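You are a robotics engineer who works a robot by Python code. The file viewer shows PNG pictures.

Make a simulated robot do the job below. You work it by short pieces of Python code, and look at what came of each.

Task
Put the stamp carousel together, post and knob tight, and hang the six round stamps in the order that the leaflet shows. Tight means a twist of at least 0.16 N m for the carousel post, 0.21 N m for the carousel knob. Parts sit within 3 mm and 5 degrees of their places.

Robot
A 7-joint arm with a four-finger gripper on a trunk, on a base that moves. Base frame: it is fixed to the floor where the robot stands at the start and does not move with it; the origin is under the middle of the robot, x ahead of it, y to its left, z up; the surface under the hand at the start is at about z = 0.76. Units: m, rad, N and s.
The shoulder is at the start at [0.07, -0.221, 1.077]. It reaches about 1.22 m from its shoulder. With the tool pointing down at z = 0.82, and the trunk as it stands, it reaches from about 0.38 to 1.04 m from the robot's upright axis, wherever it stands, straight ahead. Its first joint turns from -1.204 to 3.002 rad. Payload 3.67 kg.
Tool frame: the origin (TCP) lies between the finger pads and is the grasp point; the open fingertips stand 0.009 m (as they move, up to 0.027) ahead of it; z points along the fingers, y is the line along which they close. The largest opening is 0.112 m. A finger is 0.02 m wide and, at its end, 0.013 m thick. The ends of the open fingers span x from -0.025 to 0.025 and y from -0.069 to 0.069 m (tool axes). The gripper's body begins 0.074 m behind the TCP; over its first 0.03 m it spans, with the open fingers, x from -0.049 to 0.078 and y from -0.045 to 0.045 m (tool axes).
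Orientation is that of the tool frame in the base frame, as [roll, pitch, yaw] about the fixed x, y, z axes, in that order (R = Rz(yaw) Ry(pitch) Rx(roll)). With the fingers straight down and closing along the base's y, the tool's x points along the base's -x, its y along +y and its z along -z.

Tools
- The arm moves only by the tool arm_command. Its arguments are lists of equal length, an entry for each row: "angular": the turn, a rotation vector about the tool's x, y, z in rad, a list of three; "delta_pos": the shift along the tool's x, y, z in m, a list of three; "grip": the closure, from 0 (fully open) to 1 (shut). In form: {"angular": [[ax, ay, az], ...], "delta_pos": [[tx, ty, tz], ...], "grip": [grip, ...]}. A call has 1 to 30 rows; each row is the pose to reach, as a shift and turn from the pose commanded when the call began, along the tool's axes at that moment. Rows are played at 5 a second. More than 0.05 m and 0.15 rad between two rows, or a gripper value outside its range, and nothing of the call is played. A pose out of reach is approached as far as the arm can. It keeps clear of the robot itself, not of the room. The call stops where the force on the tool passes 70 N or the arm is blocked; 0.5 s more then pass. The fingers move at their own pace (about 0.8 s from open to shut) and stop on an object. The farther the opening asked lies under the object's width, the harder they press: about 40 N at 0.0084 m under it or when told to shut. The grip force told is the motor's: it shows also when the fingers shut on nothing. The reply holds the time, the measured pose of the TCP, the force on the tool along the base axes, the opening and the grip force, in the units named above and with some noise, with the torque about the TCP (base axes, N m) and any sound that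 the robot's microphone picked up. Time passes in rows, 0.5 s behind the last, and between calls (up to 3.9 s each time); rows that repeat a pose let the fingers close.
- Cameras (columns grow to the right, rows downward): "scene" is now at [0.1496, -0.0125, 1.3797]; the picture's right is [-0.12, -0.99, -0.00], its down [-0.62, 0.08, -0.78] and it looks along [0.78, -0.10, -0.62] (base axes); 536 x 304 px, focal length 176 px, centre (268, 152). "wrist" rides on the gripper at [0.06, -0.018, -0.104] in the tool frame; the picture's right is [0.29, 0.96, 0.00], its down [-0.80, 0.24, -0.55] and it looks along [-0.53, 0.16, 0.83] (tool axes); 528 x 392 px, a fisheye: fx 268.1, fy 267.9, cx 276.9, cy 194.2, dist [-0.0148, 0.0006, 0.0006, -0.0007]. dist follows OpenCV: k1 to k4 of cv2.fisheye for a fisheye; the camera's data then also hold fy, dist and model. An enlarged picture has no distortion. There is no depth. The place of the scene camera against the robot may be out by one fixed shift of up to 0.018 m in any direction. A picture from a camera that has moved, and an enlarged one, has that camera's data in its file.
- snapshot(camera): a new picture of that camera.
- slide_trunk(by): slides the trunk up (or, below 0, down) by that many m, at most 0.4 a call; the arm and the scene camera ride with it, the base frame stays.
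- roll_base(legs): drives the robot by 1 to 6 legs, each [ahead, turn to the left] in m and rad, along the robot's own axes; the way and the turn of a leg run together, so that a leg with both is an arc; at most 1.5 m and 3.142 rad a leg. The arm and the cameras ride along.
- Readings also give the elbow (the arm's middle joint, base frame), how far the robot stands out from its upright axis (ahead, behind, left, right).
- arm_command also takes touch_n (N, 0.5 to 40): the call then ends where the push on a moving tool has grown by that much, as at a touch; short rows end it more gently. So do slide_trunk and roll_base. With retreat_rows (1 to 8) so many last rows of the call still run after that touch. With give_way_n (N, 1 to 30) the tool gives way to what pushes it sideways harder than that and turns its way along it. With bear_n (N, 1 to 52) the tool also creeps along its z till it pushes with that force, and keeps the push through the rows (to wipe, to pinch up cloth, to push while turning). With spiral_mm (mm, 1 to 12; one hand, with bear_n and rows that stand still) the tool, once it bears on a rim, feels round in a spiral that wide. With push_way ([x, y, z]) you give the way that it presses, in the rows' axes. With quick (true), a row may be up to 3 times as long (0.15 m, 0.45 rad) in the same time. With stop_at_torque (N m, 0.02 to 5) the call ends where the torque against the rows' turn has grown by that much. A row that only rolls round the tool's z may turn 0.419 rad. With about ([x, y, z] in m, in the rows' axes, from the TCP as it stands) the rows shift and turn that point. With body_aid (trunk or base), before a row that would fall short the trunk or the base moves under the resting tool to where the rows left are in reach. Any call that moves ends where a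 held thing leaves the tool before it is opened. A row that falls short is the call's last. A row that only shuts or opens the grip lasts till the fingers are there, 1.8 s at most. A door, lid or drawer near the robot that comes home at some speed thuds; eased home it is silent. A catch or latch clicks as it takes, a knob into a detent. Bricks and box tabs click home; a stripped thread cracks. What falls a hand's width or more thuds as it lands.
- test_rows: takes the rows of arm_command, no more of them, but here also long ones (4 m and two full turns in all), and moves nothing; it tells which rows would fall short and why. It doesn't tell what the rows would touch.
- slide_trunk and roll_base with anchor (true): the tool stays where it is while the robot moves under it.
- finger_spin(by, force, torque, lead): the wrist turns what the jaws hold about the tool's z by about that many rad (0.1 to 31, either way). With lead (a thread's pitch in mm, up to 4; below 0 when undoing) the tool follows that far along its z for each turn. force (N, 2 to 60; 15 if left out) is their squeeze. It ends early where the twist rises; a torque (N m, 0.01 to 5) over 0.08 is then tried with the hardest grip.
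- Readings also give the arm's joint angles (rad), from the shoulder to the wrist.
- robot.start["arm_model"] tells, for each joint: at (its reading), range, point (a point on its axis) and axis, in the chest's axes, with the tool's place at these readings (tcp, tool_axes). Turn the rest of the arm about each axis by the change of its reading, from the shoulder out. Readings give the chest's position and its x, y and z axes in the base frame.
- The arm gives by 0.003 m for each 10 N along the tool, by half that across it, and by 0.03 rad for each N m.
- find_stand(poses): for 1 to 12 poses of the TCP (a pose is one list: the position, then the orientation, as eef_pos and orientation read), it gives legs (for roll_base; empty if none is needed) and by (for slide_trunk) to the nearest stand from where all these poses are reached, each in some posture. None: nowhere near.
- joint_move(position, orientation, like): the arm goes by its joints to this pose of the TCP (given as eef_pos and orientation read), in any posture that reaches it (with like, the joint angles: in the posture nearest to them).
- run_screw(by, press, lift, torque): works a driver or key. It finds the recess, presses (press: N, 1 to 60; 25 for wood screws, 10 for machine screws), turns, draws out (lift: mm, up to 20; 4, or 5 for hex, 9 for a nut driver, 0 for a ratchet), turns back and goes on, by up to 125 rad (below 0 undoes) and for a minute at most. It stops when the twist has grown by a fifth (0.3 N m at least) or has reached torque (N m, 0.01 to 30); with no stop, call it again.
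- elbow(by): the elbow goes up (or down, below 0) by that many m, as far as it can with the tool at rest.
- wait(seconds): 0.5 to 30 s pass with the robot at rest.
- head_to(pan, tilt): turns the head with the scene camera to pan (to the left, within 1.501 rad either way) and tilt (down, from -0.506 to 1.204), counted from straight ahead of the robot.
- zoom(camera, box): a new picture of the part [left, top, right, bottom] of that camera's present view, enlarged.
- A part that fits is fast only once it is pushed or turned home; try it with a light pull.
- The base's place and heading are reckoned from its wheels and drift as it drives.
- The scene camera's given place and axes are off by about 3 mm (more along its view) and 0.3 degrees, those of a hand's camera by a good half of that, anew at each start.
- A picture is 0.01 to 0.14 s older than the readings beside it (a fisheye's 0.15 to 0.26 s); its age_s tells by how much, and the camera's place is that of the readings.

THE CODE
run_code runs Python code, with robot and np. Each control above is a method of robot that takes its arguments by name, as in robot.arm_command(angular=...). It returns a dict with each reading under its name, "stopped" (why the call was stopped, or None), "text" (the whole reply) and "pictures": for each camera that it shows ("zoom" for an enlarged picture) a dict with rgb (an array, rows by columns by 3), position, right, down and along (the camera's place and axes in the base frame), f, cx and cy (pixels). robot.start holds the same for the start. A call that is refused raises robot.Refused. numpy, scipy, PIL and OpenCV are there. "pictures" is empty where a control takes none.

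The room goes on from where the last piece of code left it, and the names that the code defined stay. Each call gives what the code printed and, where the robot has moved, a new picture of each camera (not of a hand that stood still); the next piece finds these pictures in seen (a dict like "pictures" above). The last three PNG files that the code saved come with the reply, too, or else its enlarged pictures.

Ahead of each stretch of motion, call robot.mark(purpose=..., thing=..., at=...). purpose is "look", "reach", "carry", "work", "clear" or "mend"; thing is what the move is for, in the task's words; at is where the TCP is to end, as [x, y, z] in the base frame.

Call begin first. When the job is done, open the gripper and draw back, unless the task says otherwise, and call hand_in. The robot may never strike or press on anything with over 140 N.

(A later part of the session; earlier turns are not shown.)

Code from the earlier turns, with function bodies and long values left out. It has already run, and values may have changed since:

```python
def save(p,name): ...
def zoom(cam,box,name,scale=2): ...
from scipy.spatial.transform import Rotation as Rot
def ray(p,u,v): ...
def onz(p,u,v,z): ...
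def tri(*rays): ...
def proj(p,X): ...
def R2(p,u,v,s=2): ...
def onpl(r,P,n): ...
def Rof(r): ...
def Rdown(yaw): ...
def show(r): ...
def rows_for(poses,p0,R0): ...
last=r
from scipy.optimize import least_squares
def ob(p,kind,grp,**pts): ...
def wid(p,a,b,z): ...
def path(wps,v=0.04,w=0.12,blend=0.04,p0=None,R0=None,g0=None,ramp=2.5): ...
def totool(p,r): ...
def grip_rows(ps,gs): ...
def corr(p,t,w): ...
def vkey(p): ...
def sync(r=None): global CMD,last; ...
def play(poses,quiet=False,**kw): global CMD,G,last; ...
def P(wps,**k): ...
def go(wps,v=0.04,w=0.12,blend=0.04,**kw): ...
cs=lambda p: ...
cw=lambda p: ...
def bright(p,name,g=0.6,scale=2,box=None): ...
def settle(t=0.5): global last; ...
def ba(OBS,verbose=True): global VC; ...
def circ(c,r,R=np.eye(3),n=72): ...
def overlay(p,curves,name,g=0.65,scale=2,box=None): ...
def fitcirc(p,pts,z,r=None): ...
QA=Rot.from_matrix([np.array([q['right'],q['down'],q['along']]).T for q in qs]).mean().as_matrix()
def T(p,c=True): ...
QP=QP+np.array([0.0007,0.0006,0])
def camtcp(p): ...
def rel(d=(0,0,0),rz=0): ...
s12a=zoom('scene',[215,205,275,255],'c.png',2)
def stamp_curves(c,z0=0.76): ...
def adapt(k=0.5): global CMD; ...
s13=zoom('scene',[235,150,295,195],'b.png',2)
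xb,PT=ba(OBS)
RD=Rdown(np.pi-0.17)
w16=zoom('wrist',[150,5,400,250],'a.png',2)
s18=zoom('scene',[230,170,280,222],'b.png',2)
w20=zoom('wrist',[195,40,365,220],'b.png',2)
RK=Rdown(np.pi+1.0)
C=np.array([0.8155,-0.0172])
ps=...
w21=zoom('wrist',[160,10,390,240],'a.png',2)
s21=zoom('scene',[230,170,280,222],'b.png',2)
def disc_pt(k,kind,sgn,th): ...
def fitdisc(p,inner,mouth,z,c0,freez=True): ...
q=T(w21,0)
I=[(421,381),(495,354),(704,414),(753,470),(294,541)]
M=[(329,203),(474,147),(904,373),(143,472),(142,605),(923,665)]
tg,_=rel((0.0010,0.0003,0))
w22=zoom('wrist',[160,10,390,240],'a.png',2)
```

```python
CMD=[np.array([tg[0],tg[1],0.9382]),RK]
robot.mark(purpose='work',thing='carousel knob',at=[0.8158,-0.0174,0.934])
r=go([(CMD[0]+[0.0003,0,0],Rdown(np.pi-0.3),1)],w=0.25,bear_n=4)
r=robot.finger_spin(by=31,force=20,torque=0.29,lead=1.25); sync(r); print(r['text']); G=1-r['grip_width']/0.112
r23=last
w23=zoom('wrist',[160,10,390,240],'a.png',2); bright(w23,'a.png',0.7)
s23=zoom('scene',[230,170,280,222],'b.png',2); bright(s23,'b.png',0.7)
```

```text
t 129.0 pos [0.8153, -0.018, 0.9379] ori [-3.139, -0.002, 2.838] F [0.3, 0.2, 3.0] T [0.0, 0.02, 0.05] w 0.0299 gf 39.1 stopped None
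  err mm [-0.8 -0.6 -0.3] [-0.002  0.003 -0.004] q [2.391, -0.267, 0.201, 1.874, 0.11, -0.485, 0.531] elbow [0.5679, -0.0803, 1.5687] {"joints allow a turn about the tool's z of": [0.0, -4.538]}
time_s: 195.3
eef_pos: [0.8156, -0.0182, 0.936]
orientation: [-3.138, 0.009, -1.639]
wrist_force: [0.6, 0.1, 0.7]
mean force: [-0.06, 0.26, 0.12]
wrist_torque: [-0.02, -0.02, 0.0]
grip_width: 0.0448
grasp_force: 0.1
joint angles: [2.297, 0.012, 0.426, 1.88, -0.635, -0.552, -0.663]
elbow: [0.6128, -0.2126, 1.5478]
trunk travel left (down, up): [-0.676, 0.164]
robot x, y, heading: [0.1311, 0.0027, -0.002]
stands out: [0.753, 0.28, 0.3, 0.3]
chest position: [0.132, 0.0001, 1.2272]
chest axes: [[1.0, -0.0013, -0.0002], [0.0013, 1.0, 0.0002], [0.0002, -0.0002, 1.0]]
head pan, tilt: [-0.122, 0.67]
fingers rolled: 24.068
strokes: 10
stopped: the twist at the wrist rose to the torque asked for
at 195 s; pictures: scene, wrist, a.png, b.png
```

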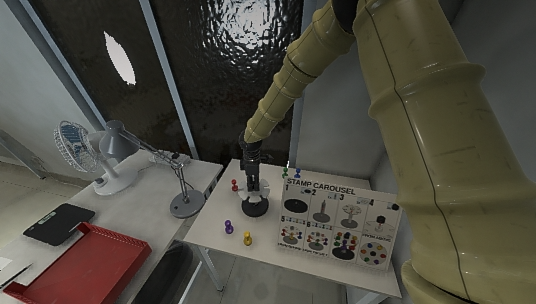

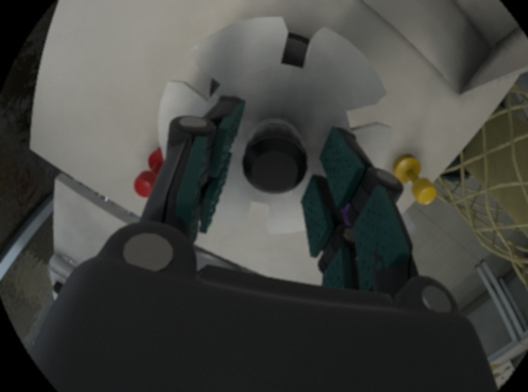

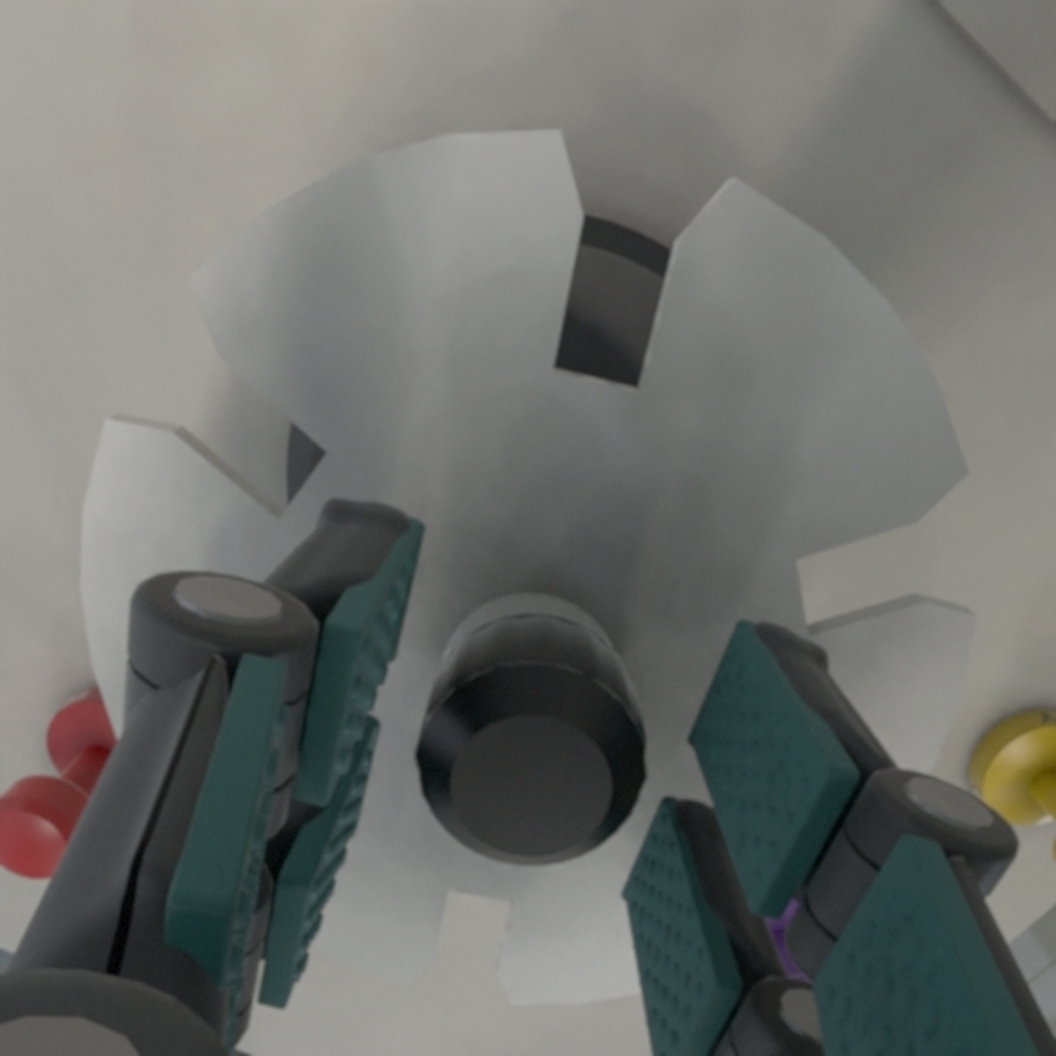

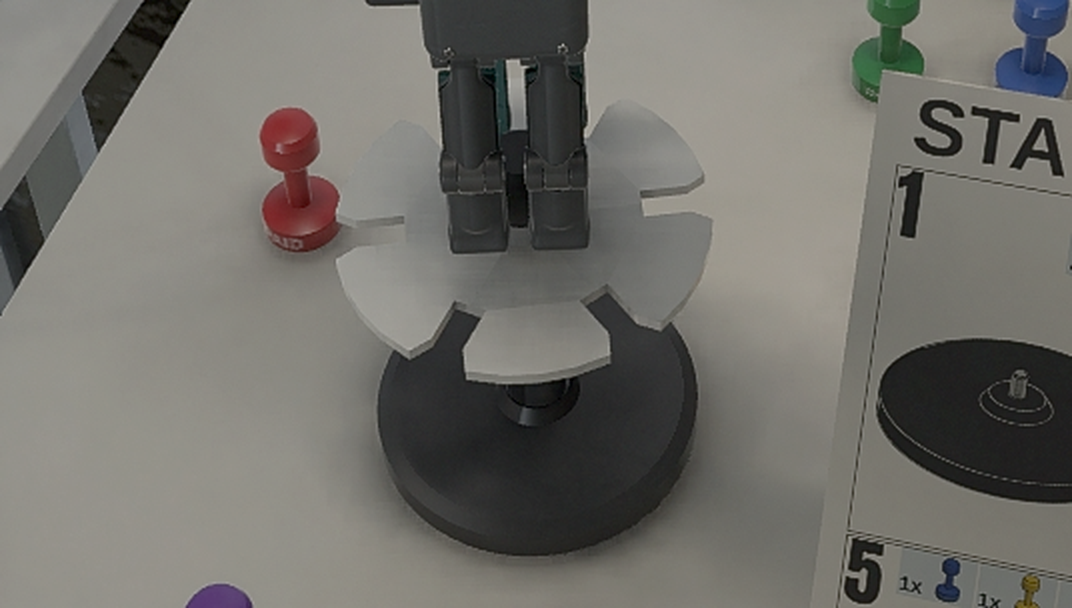

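```python
print(fitdisc(T(w22,0),[(402,399),(482,371),(712,434),(764,496),(263,574)],[(297,203),(456,141),(927,386),(98,499),(99,639),(947,705)],0.05,(0,0)))
print(fitdisc(T(w23,0),[(554,368),(639,388),(326,453),(279,518),(797,559),(808,631)],[(560,130),(735,178),(968,471),(974,617),(106,420)],0.05,(0,0)))
for z in(0.009,0.010,0.011,0.012): print(z,fitcirc(T(w22,0),[(453,788),(533,718),(613,788),(533,857)],z),fitcirc(T(w23,0),[(451,785),(531,716),(611,785),(531,853)],z))
s24=zoom('scene',[222,130,292,200],'b.png',2)
R=Rof(last);p=np.array(last['eef_pos'])
def box(x0,x1,y0,y1,z0,z1,n=12):
    out=[]
    for t in np.linspace(0,1,n):
        for a in(0,1):
            for b in(0,1):
                out+=[[x0+(x1-x0)*t,(y0,y1)[a],(z0,z1)[b]],[(x0,x1)[a],y0+(y1-y0)*t,(z0,z1)[b]],[(x0,x1)[a],(y0,y1)[b],z0+(z1-z0)*t]]
    return np.array(out)
BODY=box(-0.035,0.035,-0.046,0.046,-0.15,-0.074); CAM=QP+box(-0.017,0.017,-0.017,0.017,-0.034,0.002)@QA.T
overlay(cs(s24),[p+BODY@R.T,p+CAM@R.T],'b.png',0.6,3)
```

```text
(array([ 0.0005, -0.0009, 26.9591,  0.05  ]), 1.2831469815772858)
(array([ 0.0008, -0.0012, 55.3969,  0.0459]), 1.6674594373668503)
0.009 [ 0.0001 -0.0002  0.0109] [ 0.0005 -0.0006  0.0108]
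0.01 [-0.0004 -0.      0.011 ] [-0.     -0.0004  0.0109]
0.011 [-0.001   0.0001  0.0111] [-0.0006 -0.0003  0.011 ]
0.012 [-0.0015  0.0003  0.0112] [-0.0011 -0.0001  0.0111]
at 195 s; pictures: b.png
```

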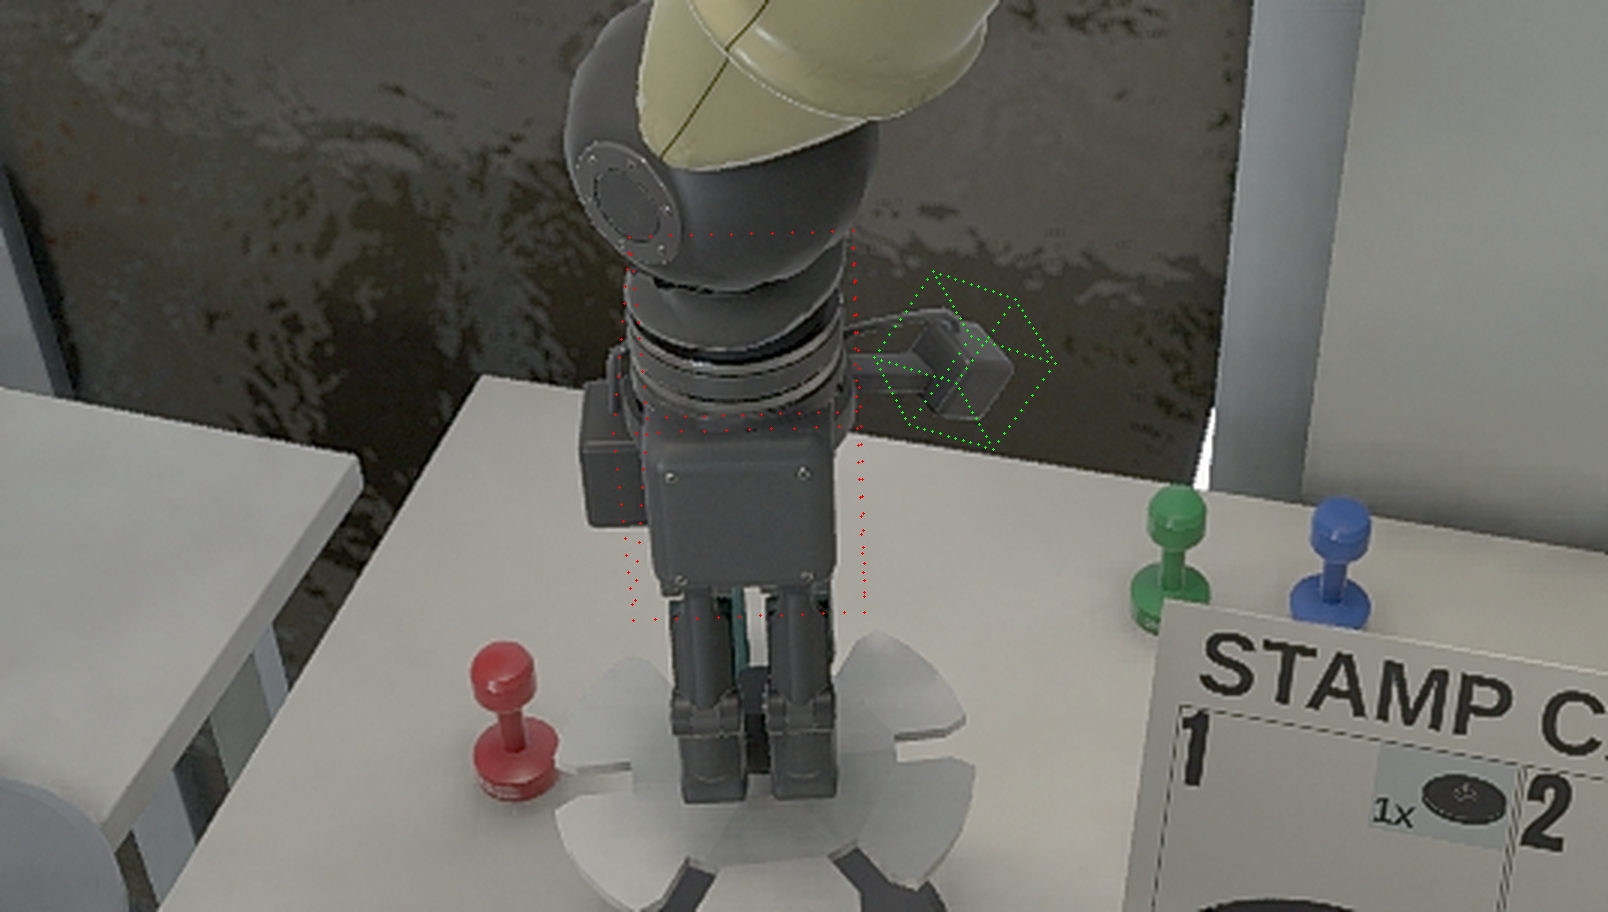

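```python
S=cs(seen['scene'])
TL=PT['tl']; BL=onz(cs(s12a),907/2,503/2,0.762); TR=onz(S,406,195,TL[2]); BR=onz(S,387,274,0.762)
print(TL,BL,TR,BR)
ST={'blue':onz(cs(s13),987/2,266/2,0.8268)[:2],'red':onz(cs(s13),115/2,416/2,0.8268)[:2],'green':PT['grnT'][:2],'yellow':PT['yelT'][:2],'purple':PT['purT'][:2],'orange':np.array([0.8515,-0.187])}
print(ST)
HAND=np.r_[box(-0.029,0.029,-0.046,0.046,-0.135,-0.074),box(-0.049,-0.029,-0.03,0.03,-0.125,-0.074),QP+box(-0.014,0.014,-0.014,0.014,-0.028,0.002)@QA.T,box(-0.028,0.028,-0.046,0.046,-0.074,-0.01),box(-0.025,0.025,-0.038,0.038,-0.01,0.028),circ([0,0,-0.16],0.037),circ([0,0,-0.2],0.047),circ([0,0,-0.23],0.047)]
e1=(TR-TL)/np.linalg.norm(TR-TL); e2=BL-TL; e2=e2-e1*(e1@e2); H=np.linalg.norm(e2); e2/=H
def clear(ps):
    m=9
    for p,R,g in ps:
        X=p+HAND@R.T-TL; a=np.clip(X@e1,0,np.linalg.norm(TR-TL)); b=np.clip(X@e2,0,H)
        m=min(m,np.linalg.norm(X-np.outer(a,e1)-np.outer(b,e2),axis=1).min())
    return round(float(m),4)
C=np.array([0.8155,-0.0175]); D=np.radians
def pol(a,r,z): return np.array([C[0]+r*np.cos(D(a)),C[1]+r*np.sin(D(a)),z])
for a,yaws in [(-90,[-90,-80]),(-150,[-150,-160,-165,30]),(150,[150]),(-30,[-30])]:
    for y in yaws: print(a,y,[clear([(pol(a,r,0.923),Rdown(D(y)),1)]) for r in(0.1,0.085,0.07,0.052)])
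RB=Rdown(D(-90)); b=(ST['blue']+np.array([0.9737,-0.2754]))/2
ps=P([([*C,0.985],CMD[1],0.55),([*b,0.93],RB,0.55),([*b,0.8405],RB,0.55)],v=0.035,blend=0.045); print(clear(ps))
robot.mark(purpose='reach',thing='blue stamp',at=[*b,0.8405])
r=play(grip_rows(ps,[0.55,0.55]))
w=zoom('wrist',[195,40,365,220],'a.png',2); bright(w,'a.png',0.7)
s25=zoom('scene',[233,172,275,205],'b.png',2); bright(s25,'b.png',0.7)
```

```text
[ 0.7469 -0.1381  1.0238] [ 0.6044 -0.0867  0.762 ] [ 0.605  -0.539   1.0238] [ 0.4553 -0.4805  0.762 ]
{'blue': array([ 0.9713, -0.2743]), 'red': array([0.9323, 0.0843]), 'green': array([ 0.9872, -0.2041]), 'yellow': array([0.64  , 0.0244]), 'purple': array([0.6997, 0.103 ]), 'orange': array([ 0.8515, -0.187 ])}
-90 -90 [0.0241, 0.0236, 0.0313, 0.0456]
-90 -80 [0.0321, 0.0284, 0.0316, 0.0428]
-150 -150 [0.0095, 0.02, 0.0314, 0.0315]
-150 -160 [0.0073, 0.0187, 0.0294, 0.0418]
-150 -165 [0.0069, 0.0182, 0.0292, 0.0427]
-150 30 [0.0095, 0.02, 0.0294, 0.0404]
150 150 [0.1045, 0.1018, 0.099, 0.0955]
-30 -30 [0.1163, 0.1079, 0.1011, 0.0953]
0.0674
t 198.7 pos [0.973, -0.273, 0.84] ori [3.141, -0.002, -1.569] F [0.1, 0.2, 0.0] T [-0.02, -0.05, 0.0] w 0.05 gf 0.1 stopped None
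  err mm [ 0.5  1.9 -0.5] [-0.002  0.001  0.002] q [2.018, 0.351, 0.33, 1.471, -0.728, -0.707, -1.148] elbow [0.661, -0.3912, 1.4097] {'mean force': [0.29, 0.19, -0.29], "joints allow a turn about the tool's z of": [5.236, -2.094]}
at 199 s; pictures: scene, wrist, a.png, b.png
```

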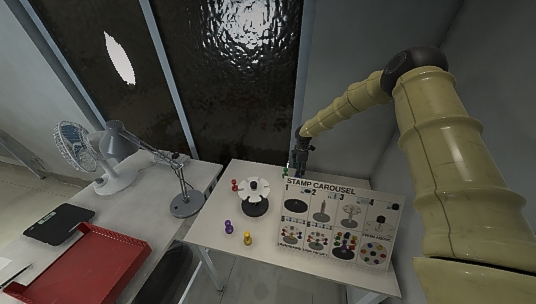

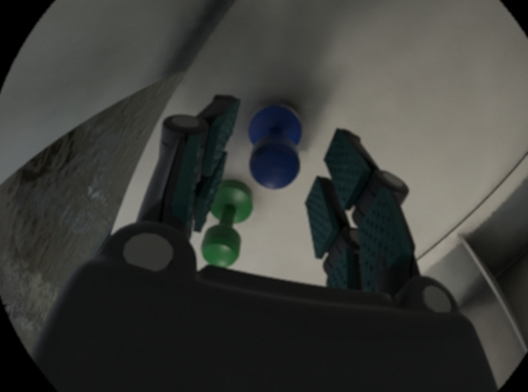

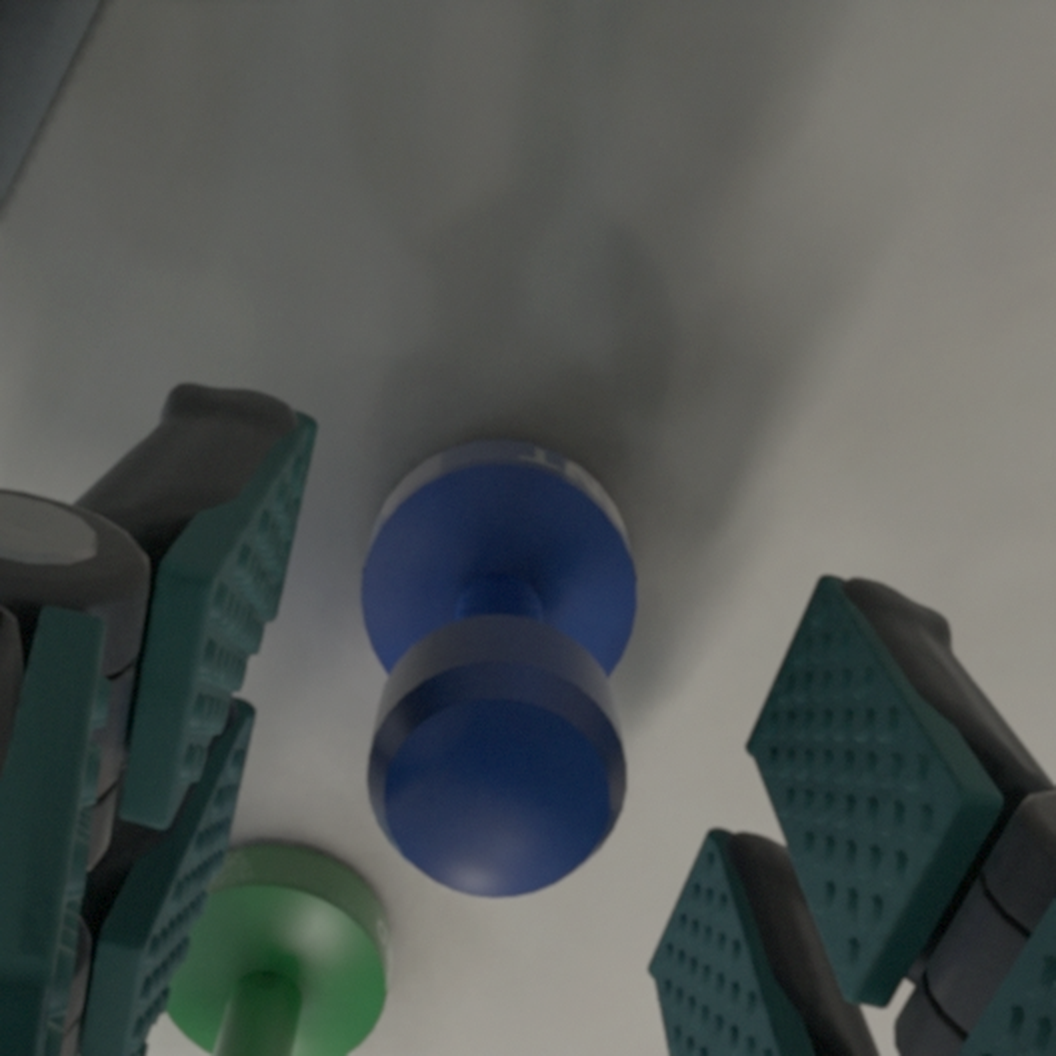

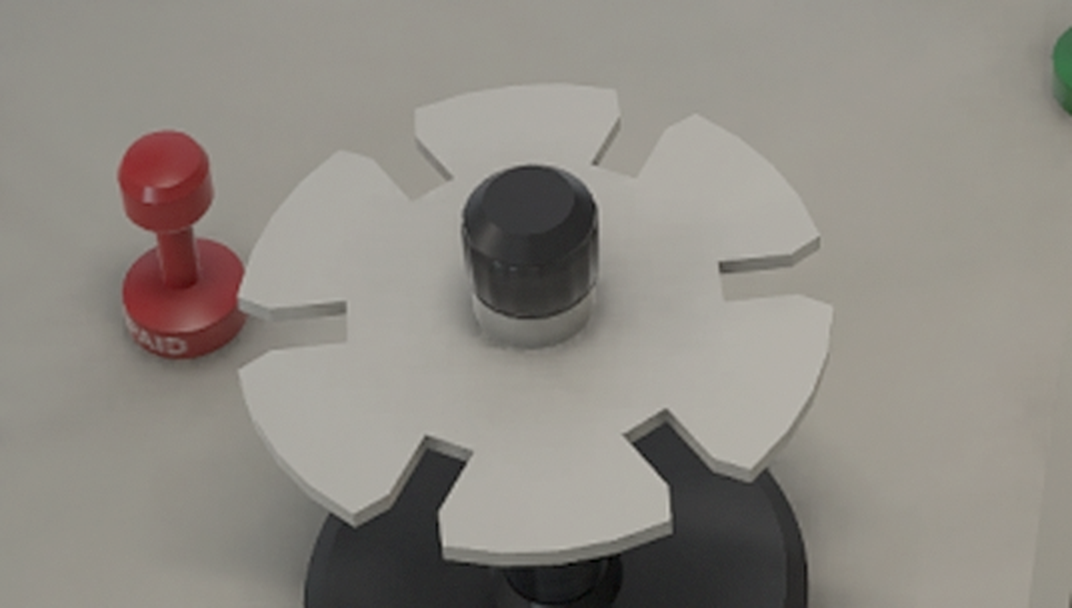

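```python
q=T(w,0); zt=0.840
hd=fitcirc(q,[(368,775),(410,690),(498,661),(585,692),(627,775),(400,848),(595,848)],zt-0.824); ft=fitcirc(q,[(362,590),(400,503),(499,463),(598,503),(637,592),(386,673),(610,673)],zt-0.772)
print(hd,ft)
print('green',fitcirc(cw(w),[(170,1020),(210,898),(270,884),(350,915),(387,980),(350,1053)],0.772),'blue',fitcirc(cw(w),[(362,590),(400,503),(499,463),(598,503),(637,592),(386,673),(610,673)],0.772))
def take(name,off,slot):
    global w
    adapt(0.5)
    tg,_=rel((off[0],off[1],0)); tg[2]=0.8405; R=Rdown(Rot.from_matrix(CMD[1]).as_euler('xyz')[2])
    play([(tg,R,g) for g in (0.62,0.69,0.75,0.81,0.9,1)])
    robot.mark(purpose='carry',thing=name+' stamp',at=pol(slot,0.0525,0.920).tolist())
    go([(tg+[0,0,0.02],R,1)],v=0.012)
    w=zoom('wrist',[195,40,365,220],'a.png',2); bright(w,'a.png',0.7)
take('blue',(hd[:2]+ft[:2])/2-[0.0004,-0.0002],-90)
```

```text
[-0.0002 -0.0005  0.0128] [-0.0011 -0.0004  0.0182]
green [ 0.9903 -0.2033  0.0183] blue [ 0.9738 -0.2733  0.0181]
t 200.3 pos [0.9737, -0.2738, 0.8413] ori [3.139, 0.004, -1.57] F [0.5, 0.0, 0.8] T [0.02, 0.05, 0.01] w 0.0233 gf 37.9 stopped None
  err mm [ 0.7 -0.9  0.8] [ 0.004  0.003 -0.   ] q [2.018, 0.351, 0.333, 1.47, -0.726, -0.71, -1.152] elbow [0.6585, -0.3901, 1.4101] {'mean force': [-0.13, -0.04, 0.46], "joints allow a turn about the tool's z of": [5.236, -2.094]}
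t 201.4 pos [0.974, -0.2734, 0.8599] ori [3.139, 0.002, -1.57] F [0.1, -0.3, -0.3] T [-0.02, 0.03, -0.01] w 0.0233 gf 38.3 stopped None
  err mm [ 1.  -0.5 -0.6] [ 0.002  0.003 -0.   ] q [2.049, 0.354, 0.332, 1.482, -0.719, -0.73, -1.152] elbow [0.6551, -0.3908, 1.4228] {"joints allow a turn about the tool's z of": [5.236, -2.094]}
at 201 s; pictures: scene, wrist, a.png
```

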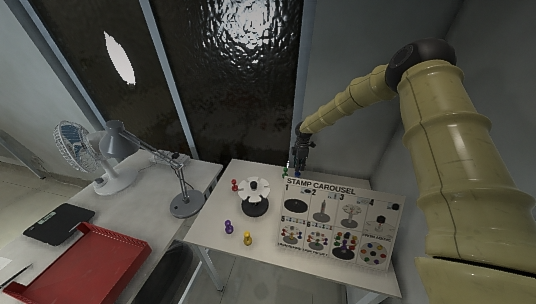

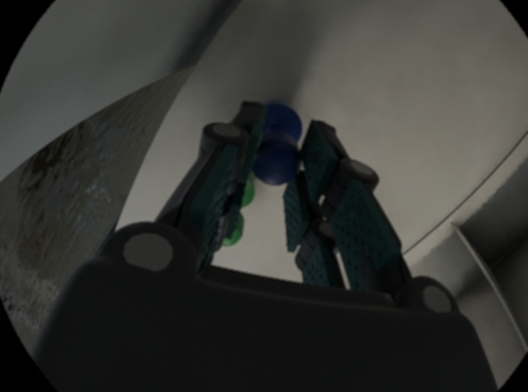

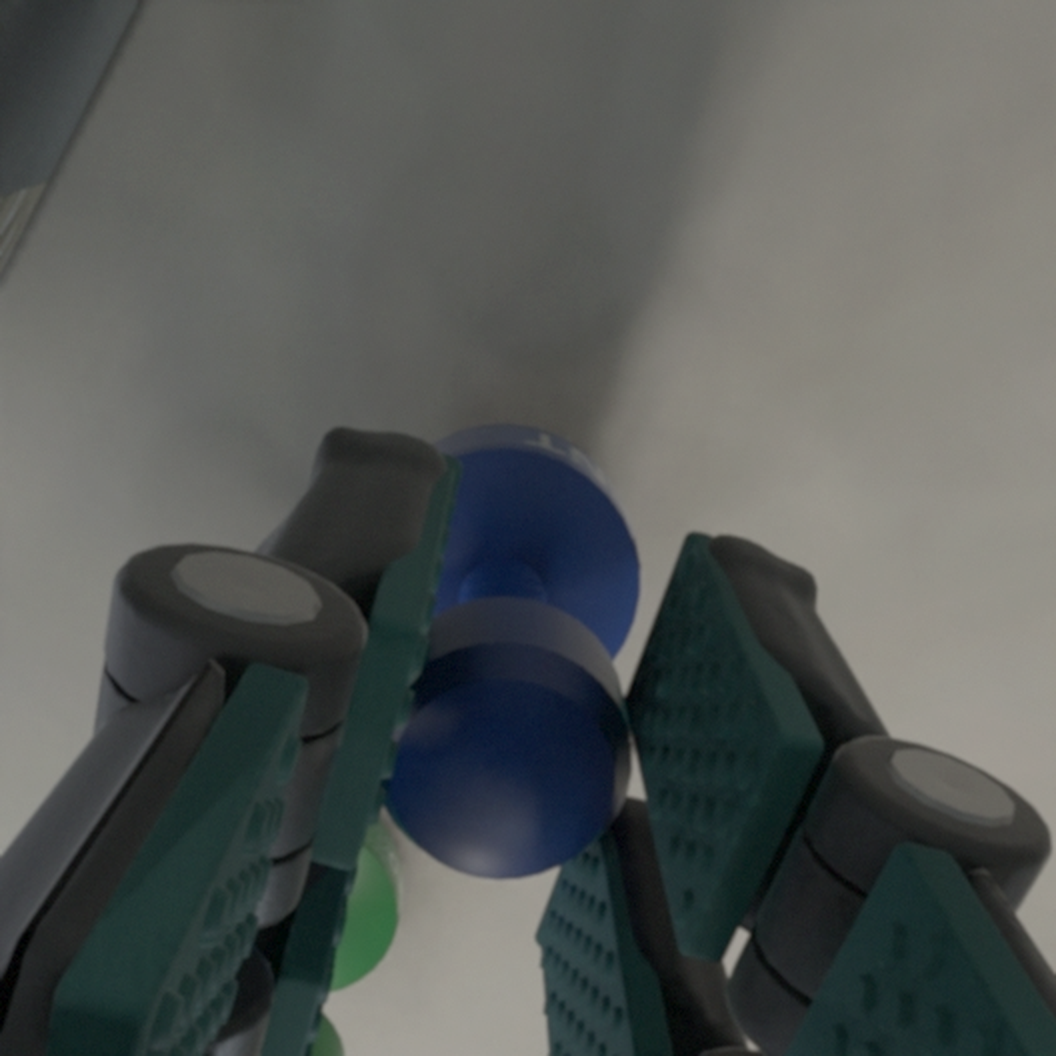

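```python
ST['green']=np.array([0.9888,-0.2040])
adapt(0.5)
RB=Rdown(D(-85))
ps=P([([CMD[0][0],CMD[0][1],0.935],CMD[1],1),(pol(-78,0.125,0.932),RB,1),(pol(-90,0.086,0.926),RB,1)],v=0.03,blend=0.04); print(clear(ps))
r=play(grip_rows(ps,[1,1]))
w=zoom('wrist',[160,50,390,280],'a.png',2); bright(w,'a.png',0.7)
s=zoom('scene',[230,165,290,215],'b.png',2); bright(s,'b.png',0.7)
```

```text
0.0254
t 204.3 pos [0.8146, -0.1032, 0.9259] ori [3.141, -0.001, -1.488] F [0.0, 0.3, -0.6] T [0.02, 0.01, -0.01] w 0.0233 gf 38.0 stopped None
  err mm [-0.9  0.3 -0.1] [-0.001  0.001 -0.004] q [2.295, 0.14, 0.358, 1.932, -0.745, -0.543, -0.841] elbow [0.6074, -0.285, 1.5422] {'mean force': [-0.3, -0.09, -0.18], "joints allow a turn about the tool's z of": [2.618, -2.443]}
at 204 s; pictures: scene, wrist, a.png, b.png
```

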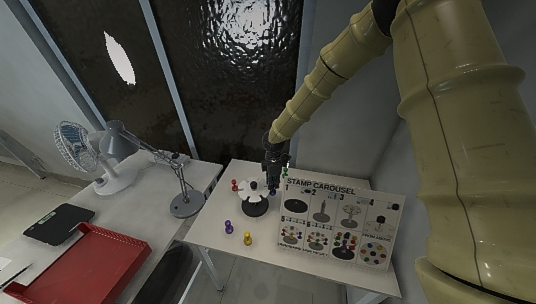

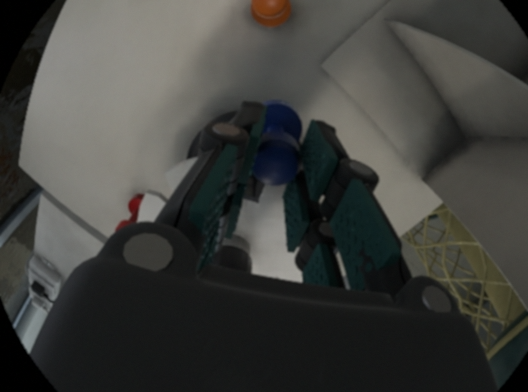

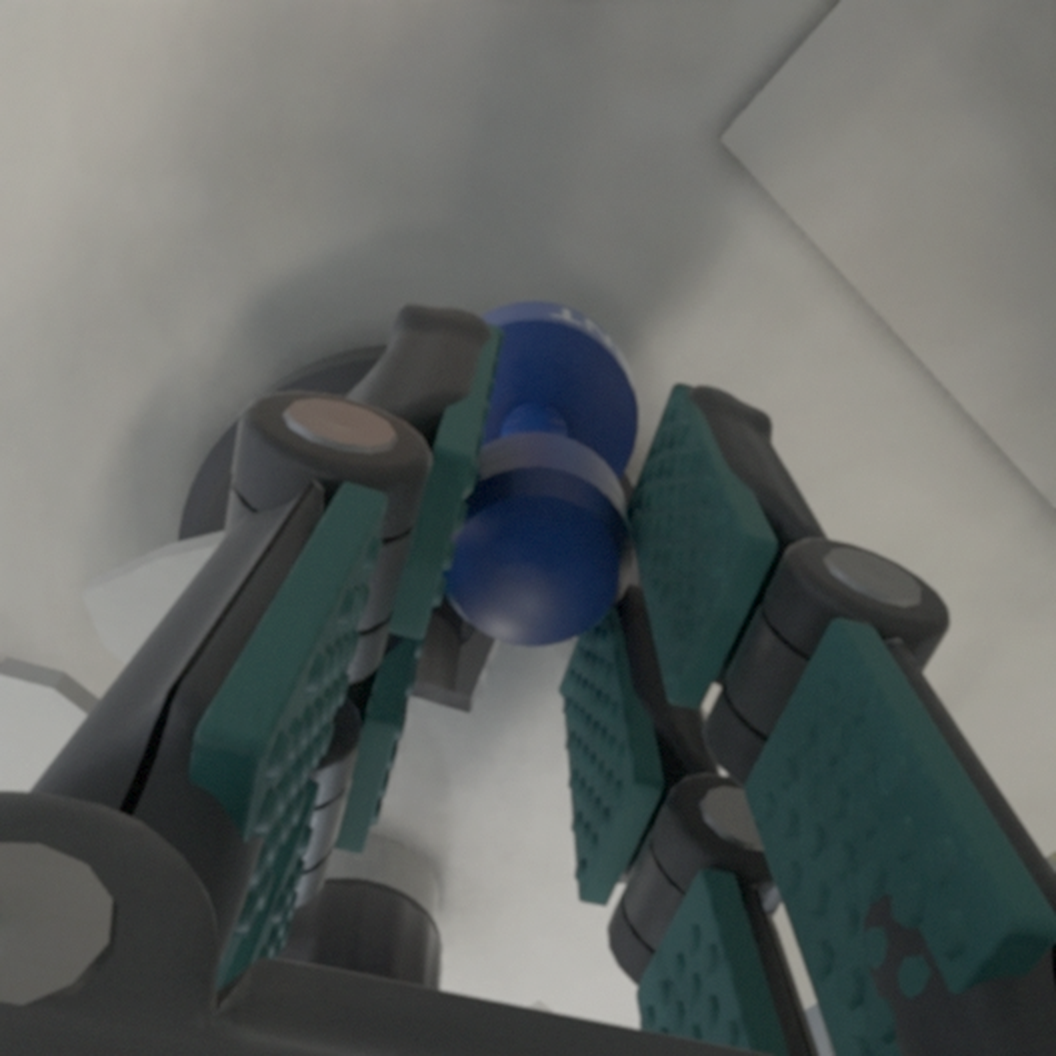

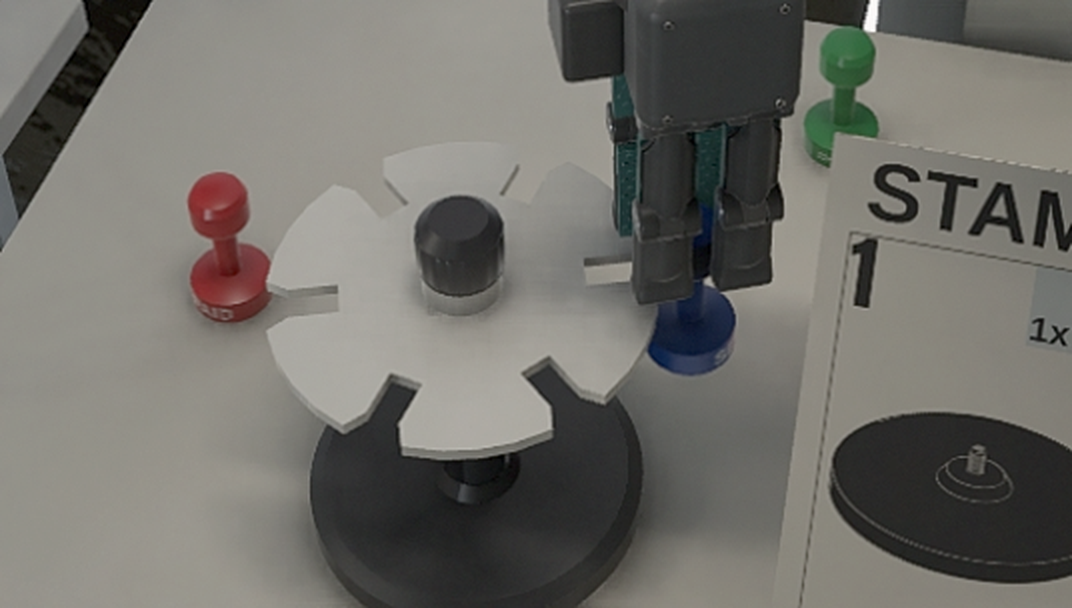

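```python
ZP=0.8897
def disc_outline(th=D(30)):
    out=[]
    for k in range(6):
        seq=[disc_pt(k,'m',-1,th),disc_pt(k,'k',-1,th),disc_pt(k,'i',-1,th),disc_pt(k,'i',1,th),disc_pt(k,'k',1,th),disc_pt(k,'m',1,th)]
        for a,b in zip(seq[:-1],seq[1:]): out+=list(np.linspace(a,b,10))
    return np.array(out)+[*C,ZP]
def cmdcam(p):
    q=dict(p); q['position']=CMD[0]+CMD[1]@QP; q['right'],q['down'],q['along']=(CMD[1]@QA).T; return q
def slotcheck(p,a,pts):
    q=cmdcam(p); u=np.array([np.cos(D(a)),np.sin(D(a))]); t=np.array([-u[1],u[0]])
    for uv in pts:
        X=onz(q,uv[0]/2,uv[1]/2,ZP)[:2]-C; print(uv,'radial %.1f tang %.1f'%(X@u*1e3,X@t*1e3))
slotcheck(w,-90,[(470,712),(412,696),(491,655)])
q=T(w,0);print('head',fitcirc(q,[(475,483),(537,468),(600,491),(631,550),(605,615),(462,615)],0.0165),'foot',fitcirc(q,[(500,325),(545,320),(610,352),(638,412),(622,475)],0.0685,0.018))
overlay(cmdcam(w),[disc_outline()],'a.png',box=(0,400,800,1056))
```

```text
(470, 712) radial 47.3 tang -3.7
(412, 696) radial 46.8 tang 6.4
(491, 655) radial 59.3 tang -3.0
head [ 0.0013 -0.0005  0.0128] foot [ 0.0008 -0.0003]
at 204 s; pictures: a.png
```

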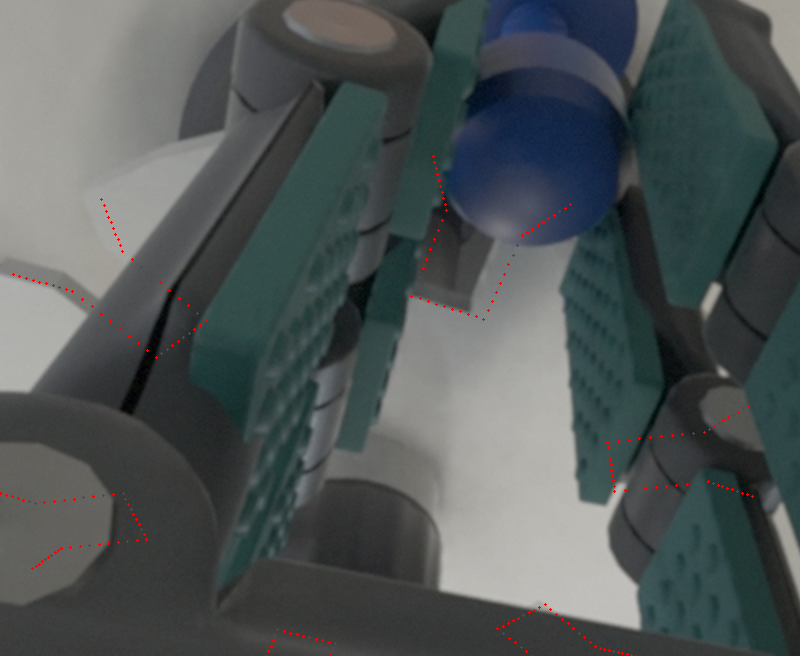

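```python
def sl(a,r,t,z):
    u=np.array([np.cos(D(a)),np.sin(D(a)),0]); return pol(a,r,z)+t*np.array([-u[1],u[0],0])
def hang(a,dt,rend,R,r0=0.076,zend=0.9195):
    global w,s
    ps=P([(sl(a,r0,dt,0.925),R,1),(sl(a,rend,dt,0.924),R,1),(sl(a,rend,dt,zend),R,1)],v=0.004,blend=0.003); print(clear(ps))
    r=play(ps,touch_n=3)
    w=zoom('wrist',[160,50,390,280],'a.png',2); bright(w,'a.png',0.7)
    s=zoom('scene',[230,170,280,212],'b.png',2); bright(s,'b.png',0.7)
    return r
r=hang(-90,0.0023,0.0516,Rdown(D(-88)))
```

```text
0.0257
t 207.5 pos [0.817, -0.0695, 0.9188] ori [-3.139, -0.001, -1.537] F [0.8, 1.0, 0.5] T [0.04, 0.0, 0.04] w 0.0233 gf 37.5 stopped stopped in row 12: the force on the tool changed by as much as was asked; the commanded pose now lies on the row's line, as far along as the tool got
  err mm [-0.8 -0.4 -0.7] [-0.001 -0.003 -0.001] q [2.281, 0.08, 0.379, 1.906, -0.71, -0.531, -0.775] elbow [0.6153, -0.2489, 1.5408] {"joints allow a turn about the tool's z of": [2.269, -2.618], 'stopped in row 12': "the force on the tool changed by as much as was asked; the commanded pose now lies on the row's line, as far along as the tool got"}
at 207 s; pictures: scene, wrist, a.png, b.png
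```

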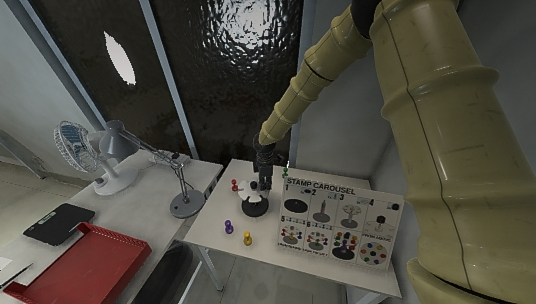

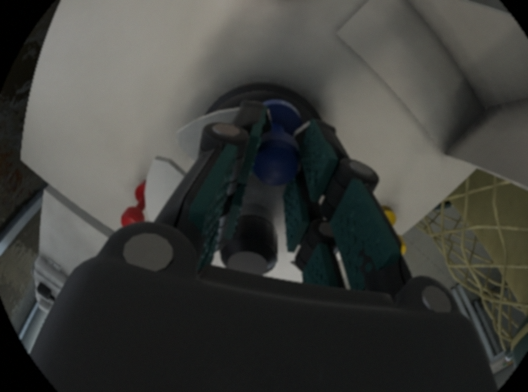

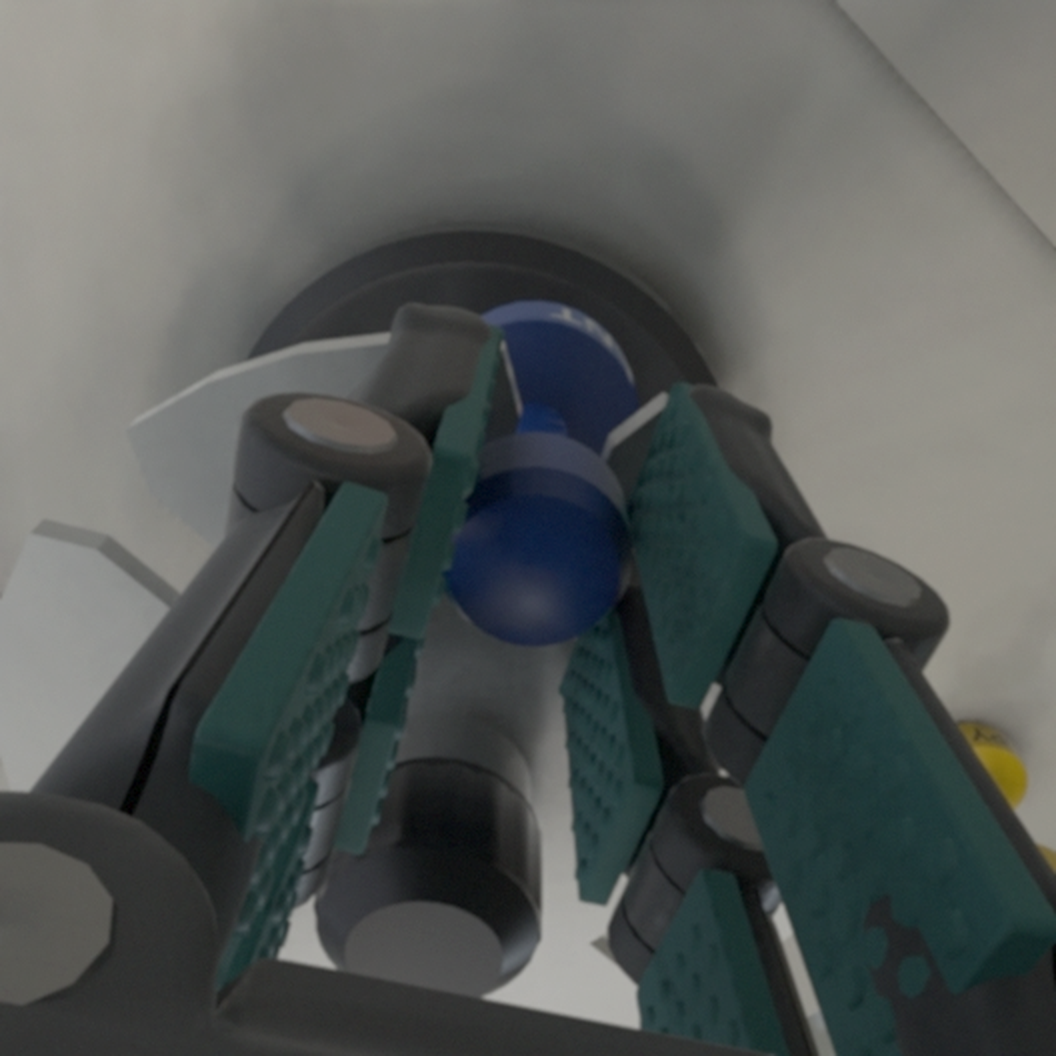

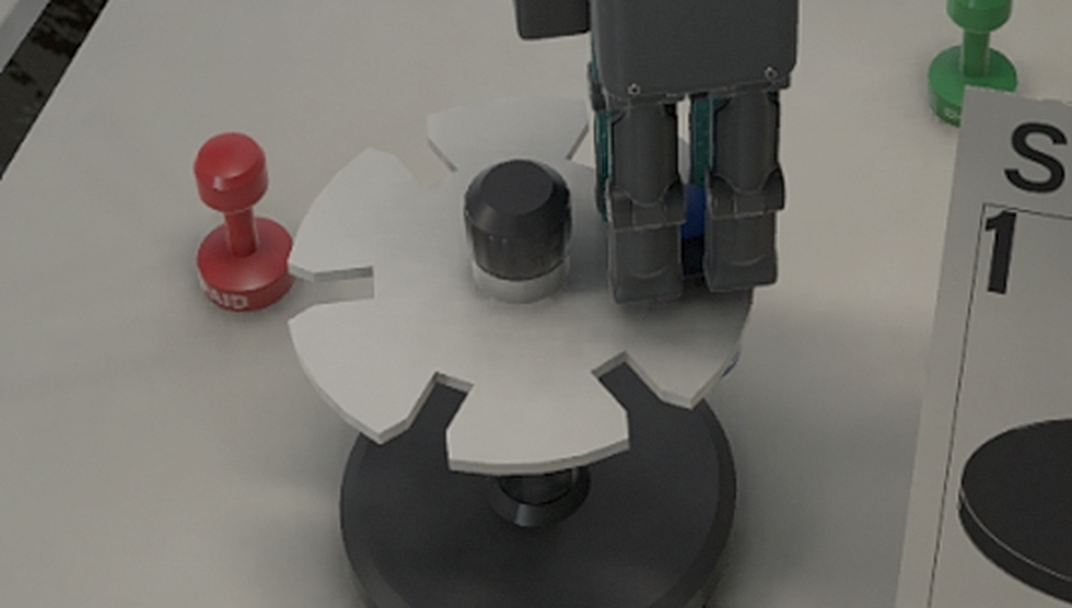

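```python
q=T(w,0)
print('knob top',fitcirc(q,[(346,945),(375,911),(425,902),(478,920),(502,960),(488,990)],0.9195-0.924,0.011),'mouth',onz(q,31/2,533/2,0.030),onz(q,128/2,428/2,0.030),onz(q,519/2,418/2,0.03),onz(q,611/2,452/2,0.03))
CMD=[sl(-90,0.0517,0.0020,0.9193),Rdown(D(-88))]
def test(wps):
    try: print(robot.test_rows(**rows_for(wps,CMD[0],CMD[1]))['text'])
    except Exception as e: print('EXC',e)
Y=lambda d:Rdown(D(d))
seq=[(CMD[0]+[0,0,0.07],CMD[1],.6),([0.76,0.0,0.99],Y(230),.6),([*ST['yellow'],0.93],Y(205),.6),([*ST['yellow'],0.84],Y(205),.6),(pol(-150,0.052,0.92),Y(205),1),(pol(-150,0.052,0.99),Y(205),1),
([*ST['red'],0.93],Y(160),.6),([*ST['red'],0.84],Y(160),.6),(pol(100,0.12,0.93),Y(155),1),(pol(150,0.09,0.925),Y(150),1),(pol(150,0.052,0.92),Y(150),1)]
test(seq)
seq2=seq[:6]+[([*ST['red'],0.93],Y(290),.6),([*ST['red'],0.84],Y(290),.6),(pol(100,0.12,0.93),Y(320),1),(pol(150,0.09,0.925),Y(330),1),(pol(150,0.052,0.92),Y(330),1),([*ST['purple'],0.95],Y(290),1),([*ST['purple'],0.84],Y(290),1),(pol(90,0.09,0.92),Y(270),1),([*ST['green'],0.95],Y(240),1),([*ST['green'],0.84],Y(240),1),(pol(30,0.09,0.92),Y(210),1),([*ST['orange'],0.95],Y(300),1),([*ST['orange'],0.84],Y(300),1),(pol(-30,0.09,0.92),Y(330),1)]
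test(seq2)
```

```text
knob top [-0.0535 -0.0002] mouth [-0.0221 -0.069   0.03  ] [-0.0021 -0.0568  0.03  ] [ 0.0145 -0.0065  0.03  ] [0.0136 0.0069 0.03  ]
every row is in reach
every row is in reach
at 207 s; pictures: scene, wrist
```

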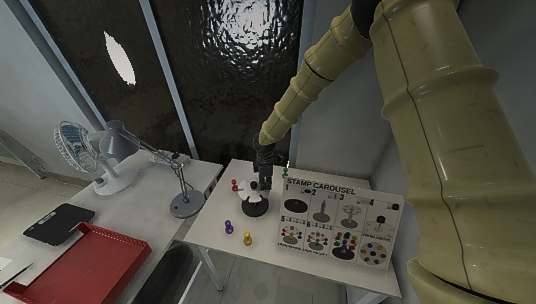

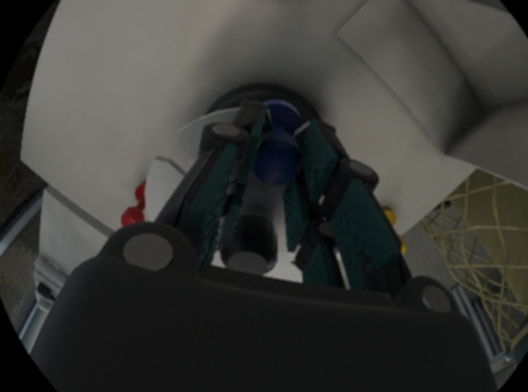

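```python
def release(name):
    robot.mark(purpose='clear',thing=name+' stamp',at=(CMD[0]+[0,0,0.05]).tolist())
    play([(CMD[0],CMD[1],0.725)])
release('blue')
RY=Y(205); y=ST['yellow']
robot.mark(purpose='reach',thing='yellow stamp',at=[*y,0.8405])
ps=P([(CMD[0]+[0,0,0.025],CMD[1],0.725),(CMD[0]+[0,0,0.07],CMD[1],0.68),([0.775,0.01,0.99],Y(245),0.58),([*y,0.95],RY,0.55),([*y,0.8405],RY,0.55)],v=0.035,blend=0.04); print(clear(ps),len(ps))
assert clear(ps)>0.02
r=play(grip_rows(ps,[0.55,0.55]))
w=zoom('wrist',[195,40,365,220],'a.png',2); bright(w,'a.png',0.7)
s=zoom('scene',[233,172,275,205],'b.png',2); bright(s,'b.png',0.7)
```

```text
t 208.0 pos [0.8171, -0.0697, 0.9185] ori [-3.139, 0.001, -1.537] F [-0.3, 0.0, 0.3] T [0.03, -0.03, -0.02] w 0.0305 gf 0.0 stopped None
  err mm [-0.4 -0.5 -0.8] [ 0.001 -0.003 -0.001] q [2.281, 0.08, 0.377, 1.906, -0.71, -0.531, -0.775] elbow [0.6153, -0.2489, 1.5408] {'mean force': [0.24, 0.08, 0.43], "joints allow a turn about the tool's z of": [2.269, -2.618]}
0.0461 17
t 213.7 pos [0.6396, 0.0248, 0.8409] ori [-3.14, -0.003, -2.706] F [-0.5, -0.4, 0.1] T [0.01, 0.03, 0.06] w 0.0504 gf 0.2 stopped None
  err mm [-0.4  0.4  0.4] [-0.003  0.002 -0.001] q [2.206, -0.094, 0.513, 2.178, -1.372, -0.361, 1.311] elbow [0.6363, -0.1543, 1.5081] {'mean force': [0.05, -0.43, -0.54], "joints allow a turn about the tool's z of": [1.571, -4.363]}
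at 214 s; pictures: scene, wrist, a.png, b.png
```

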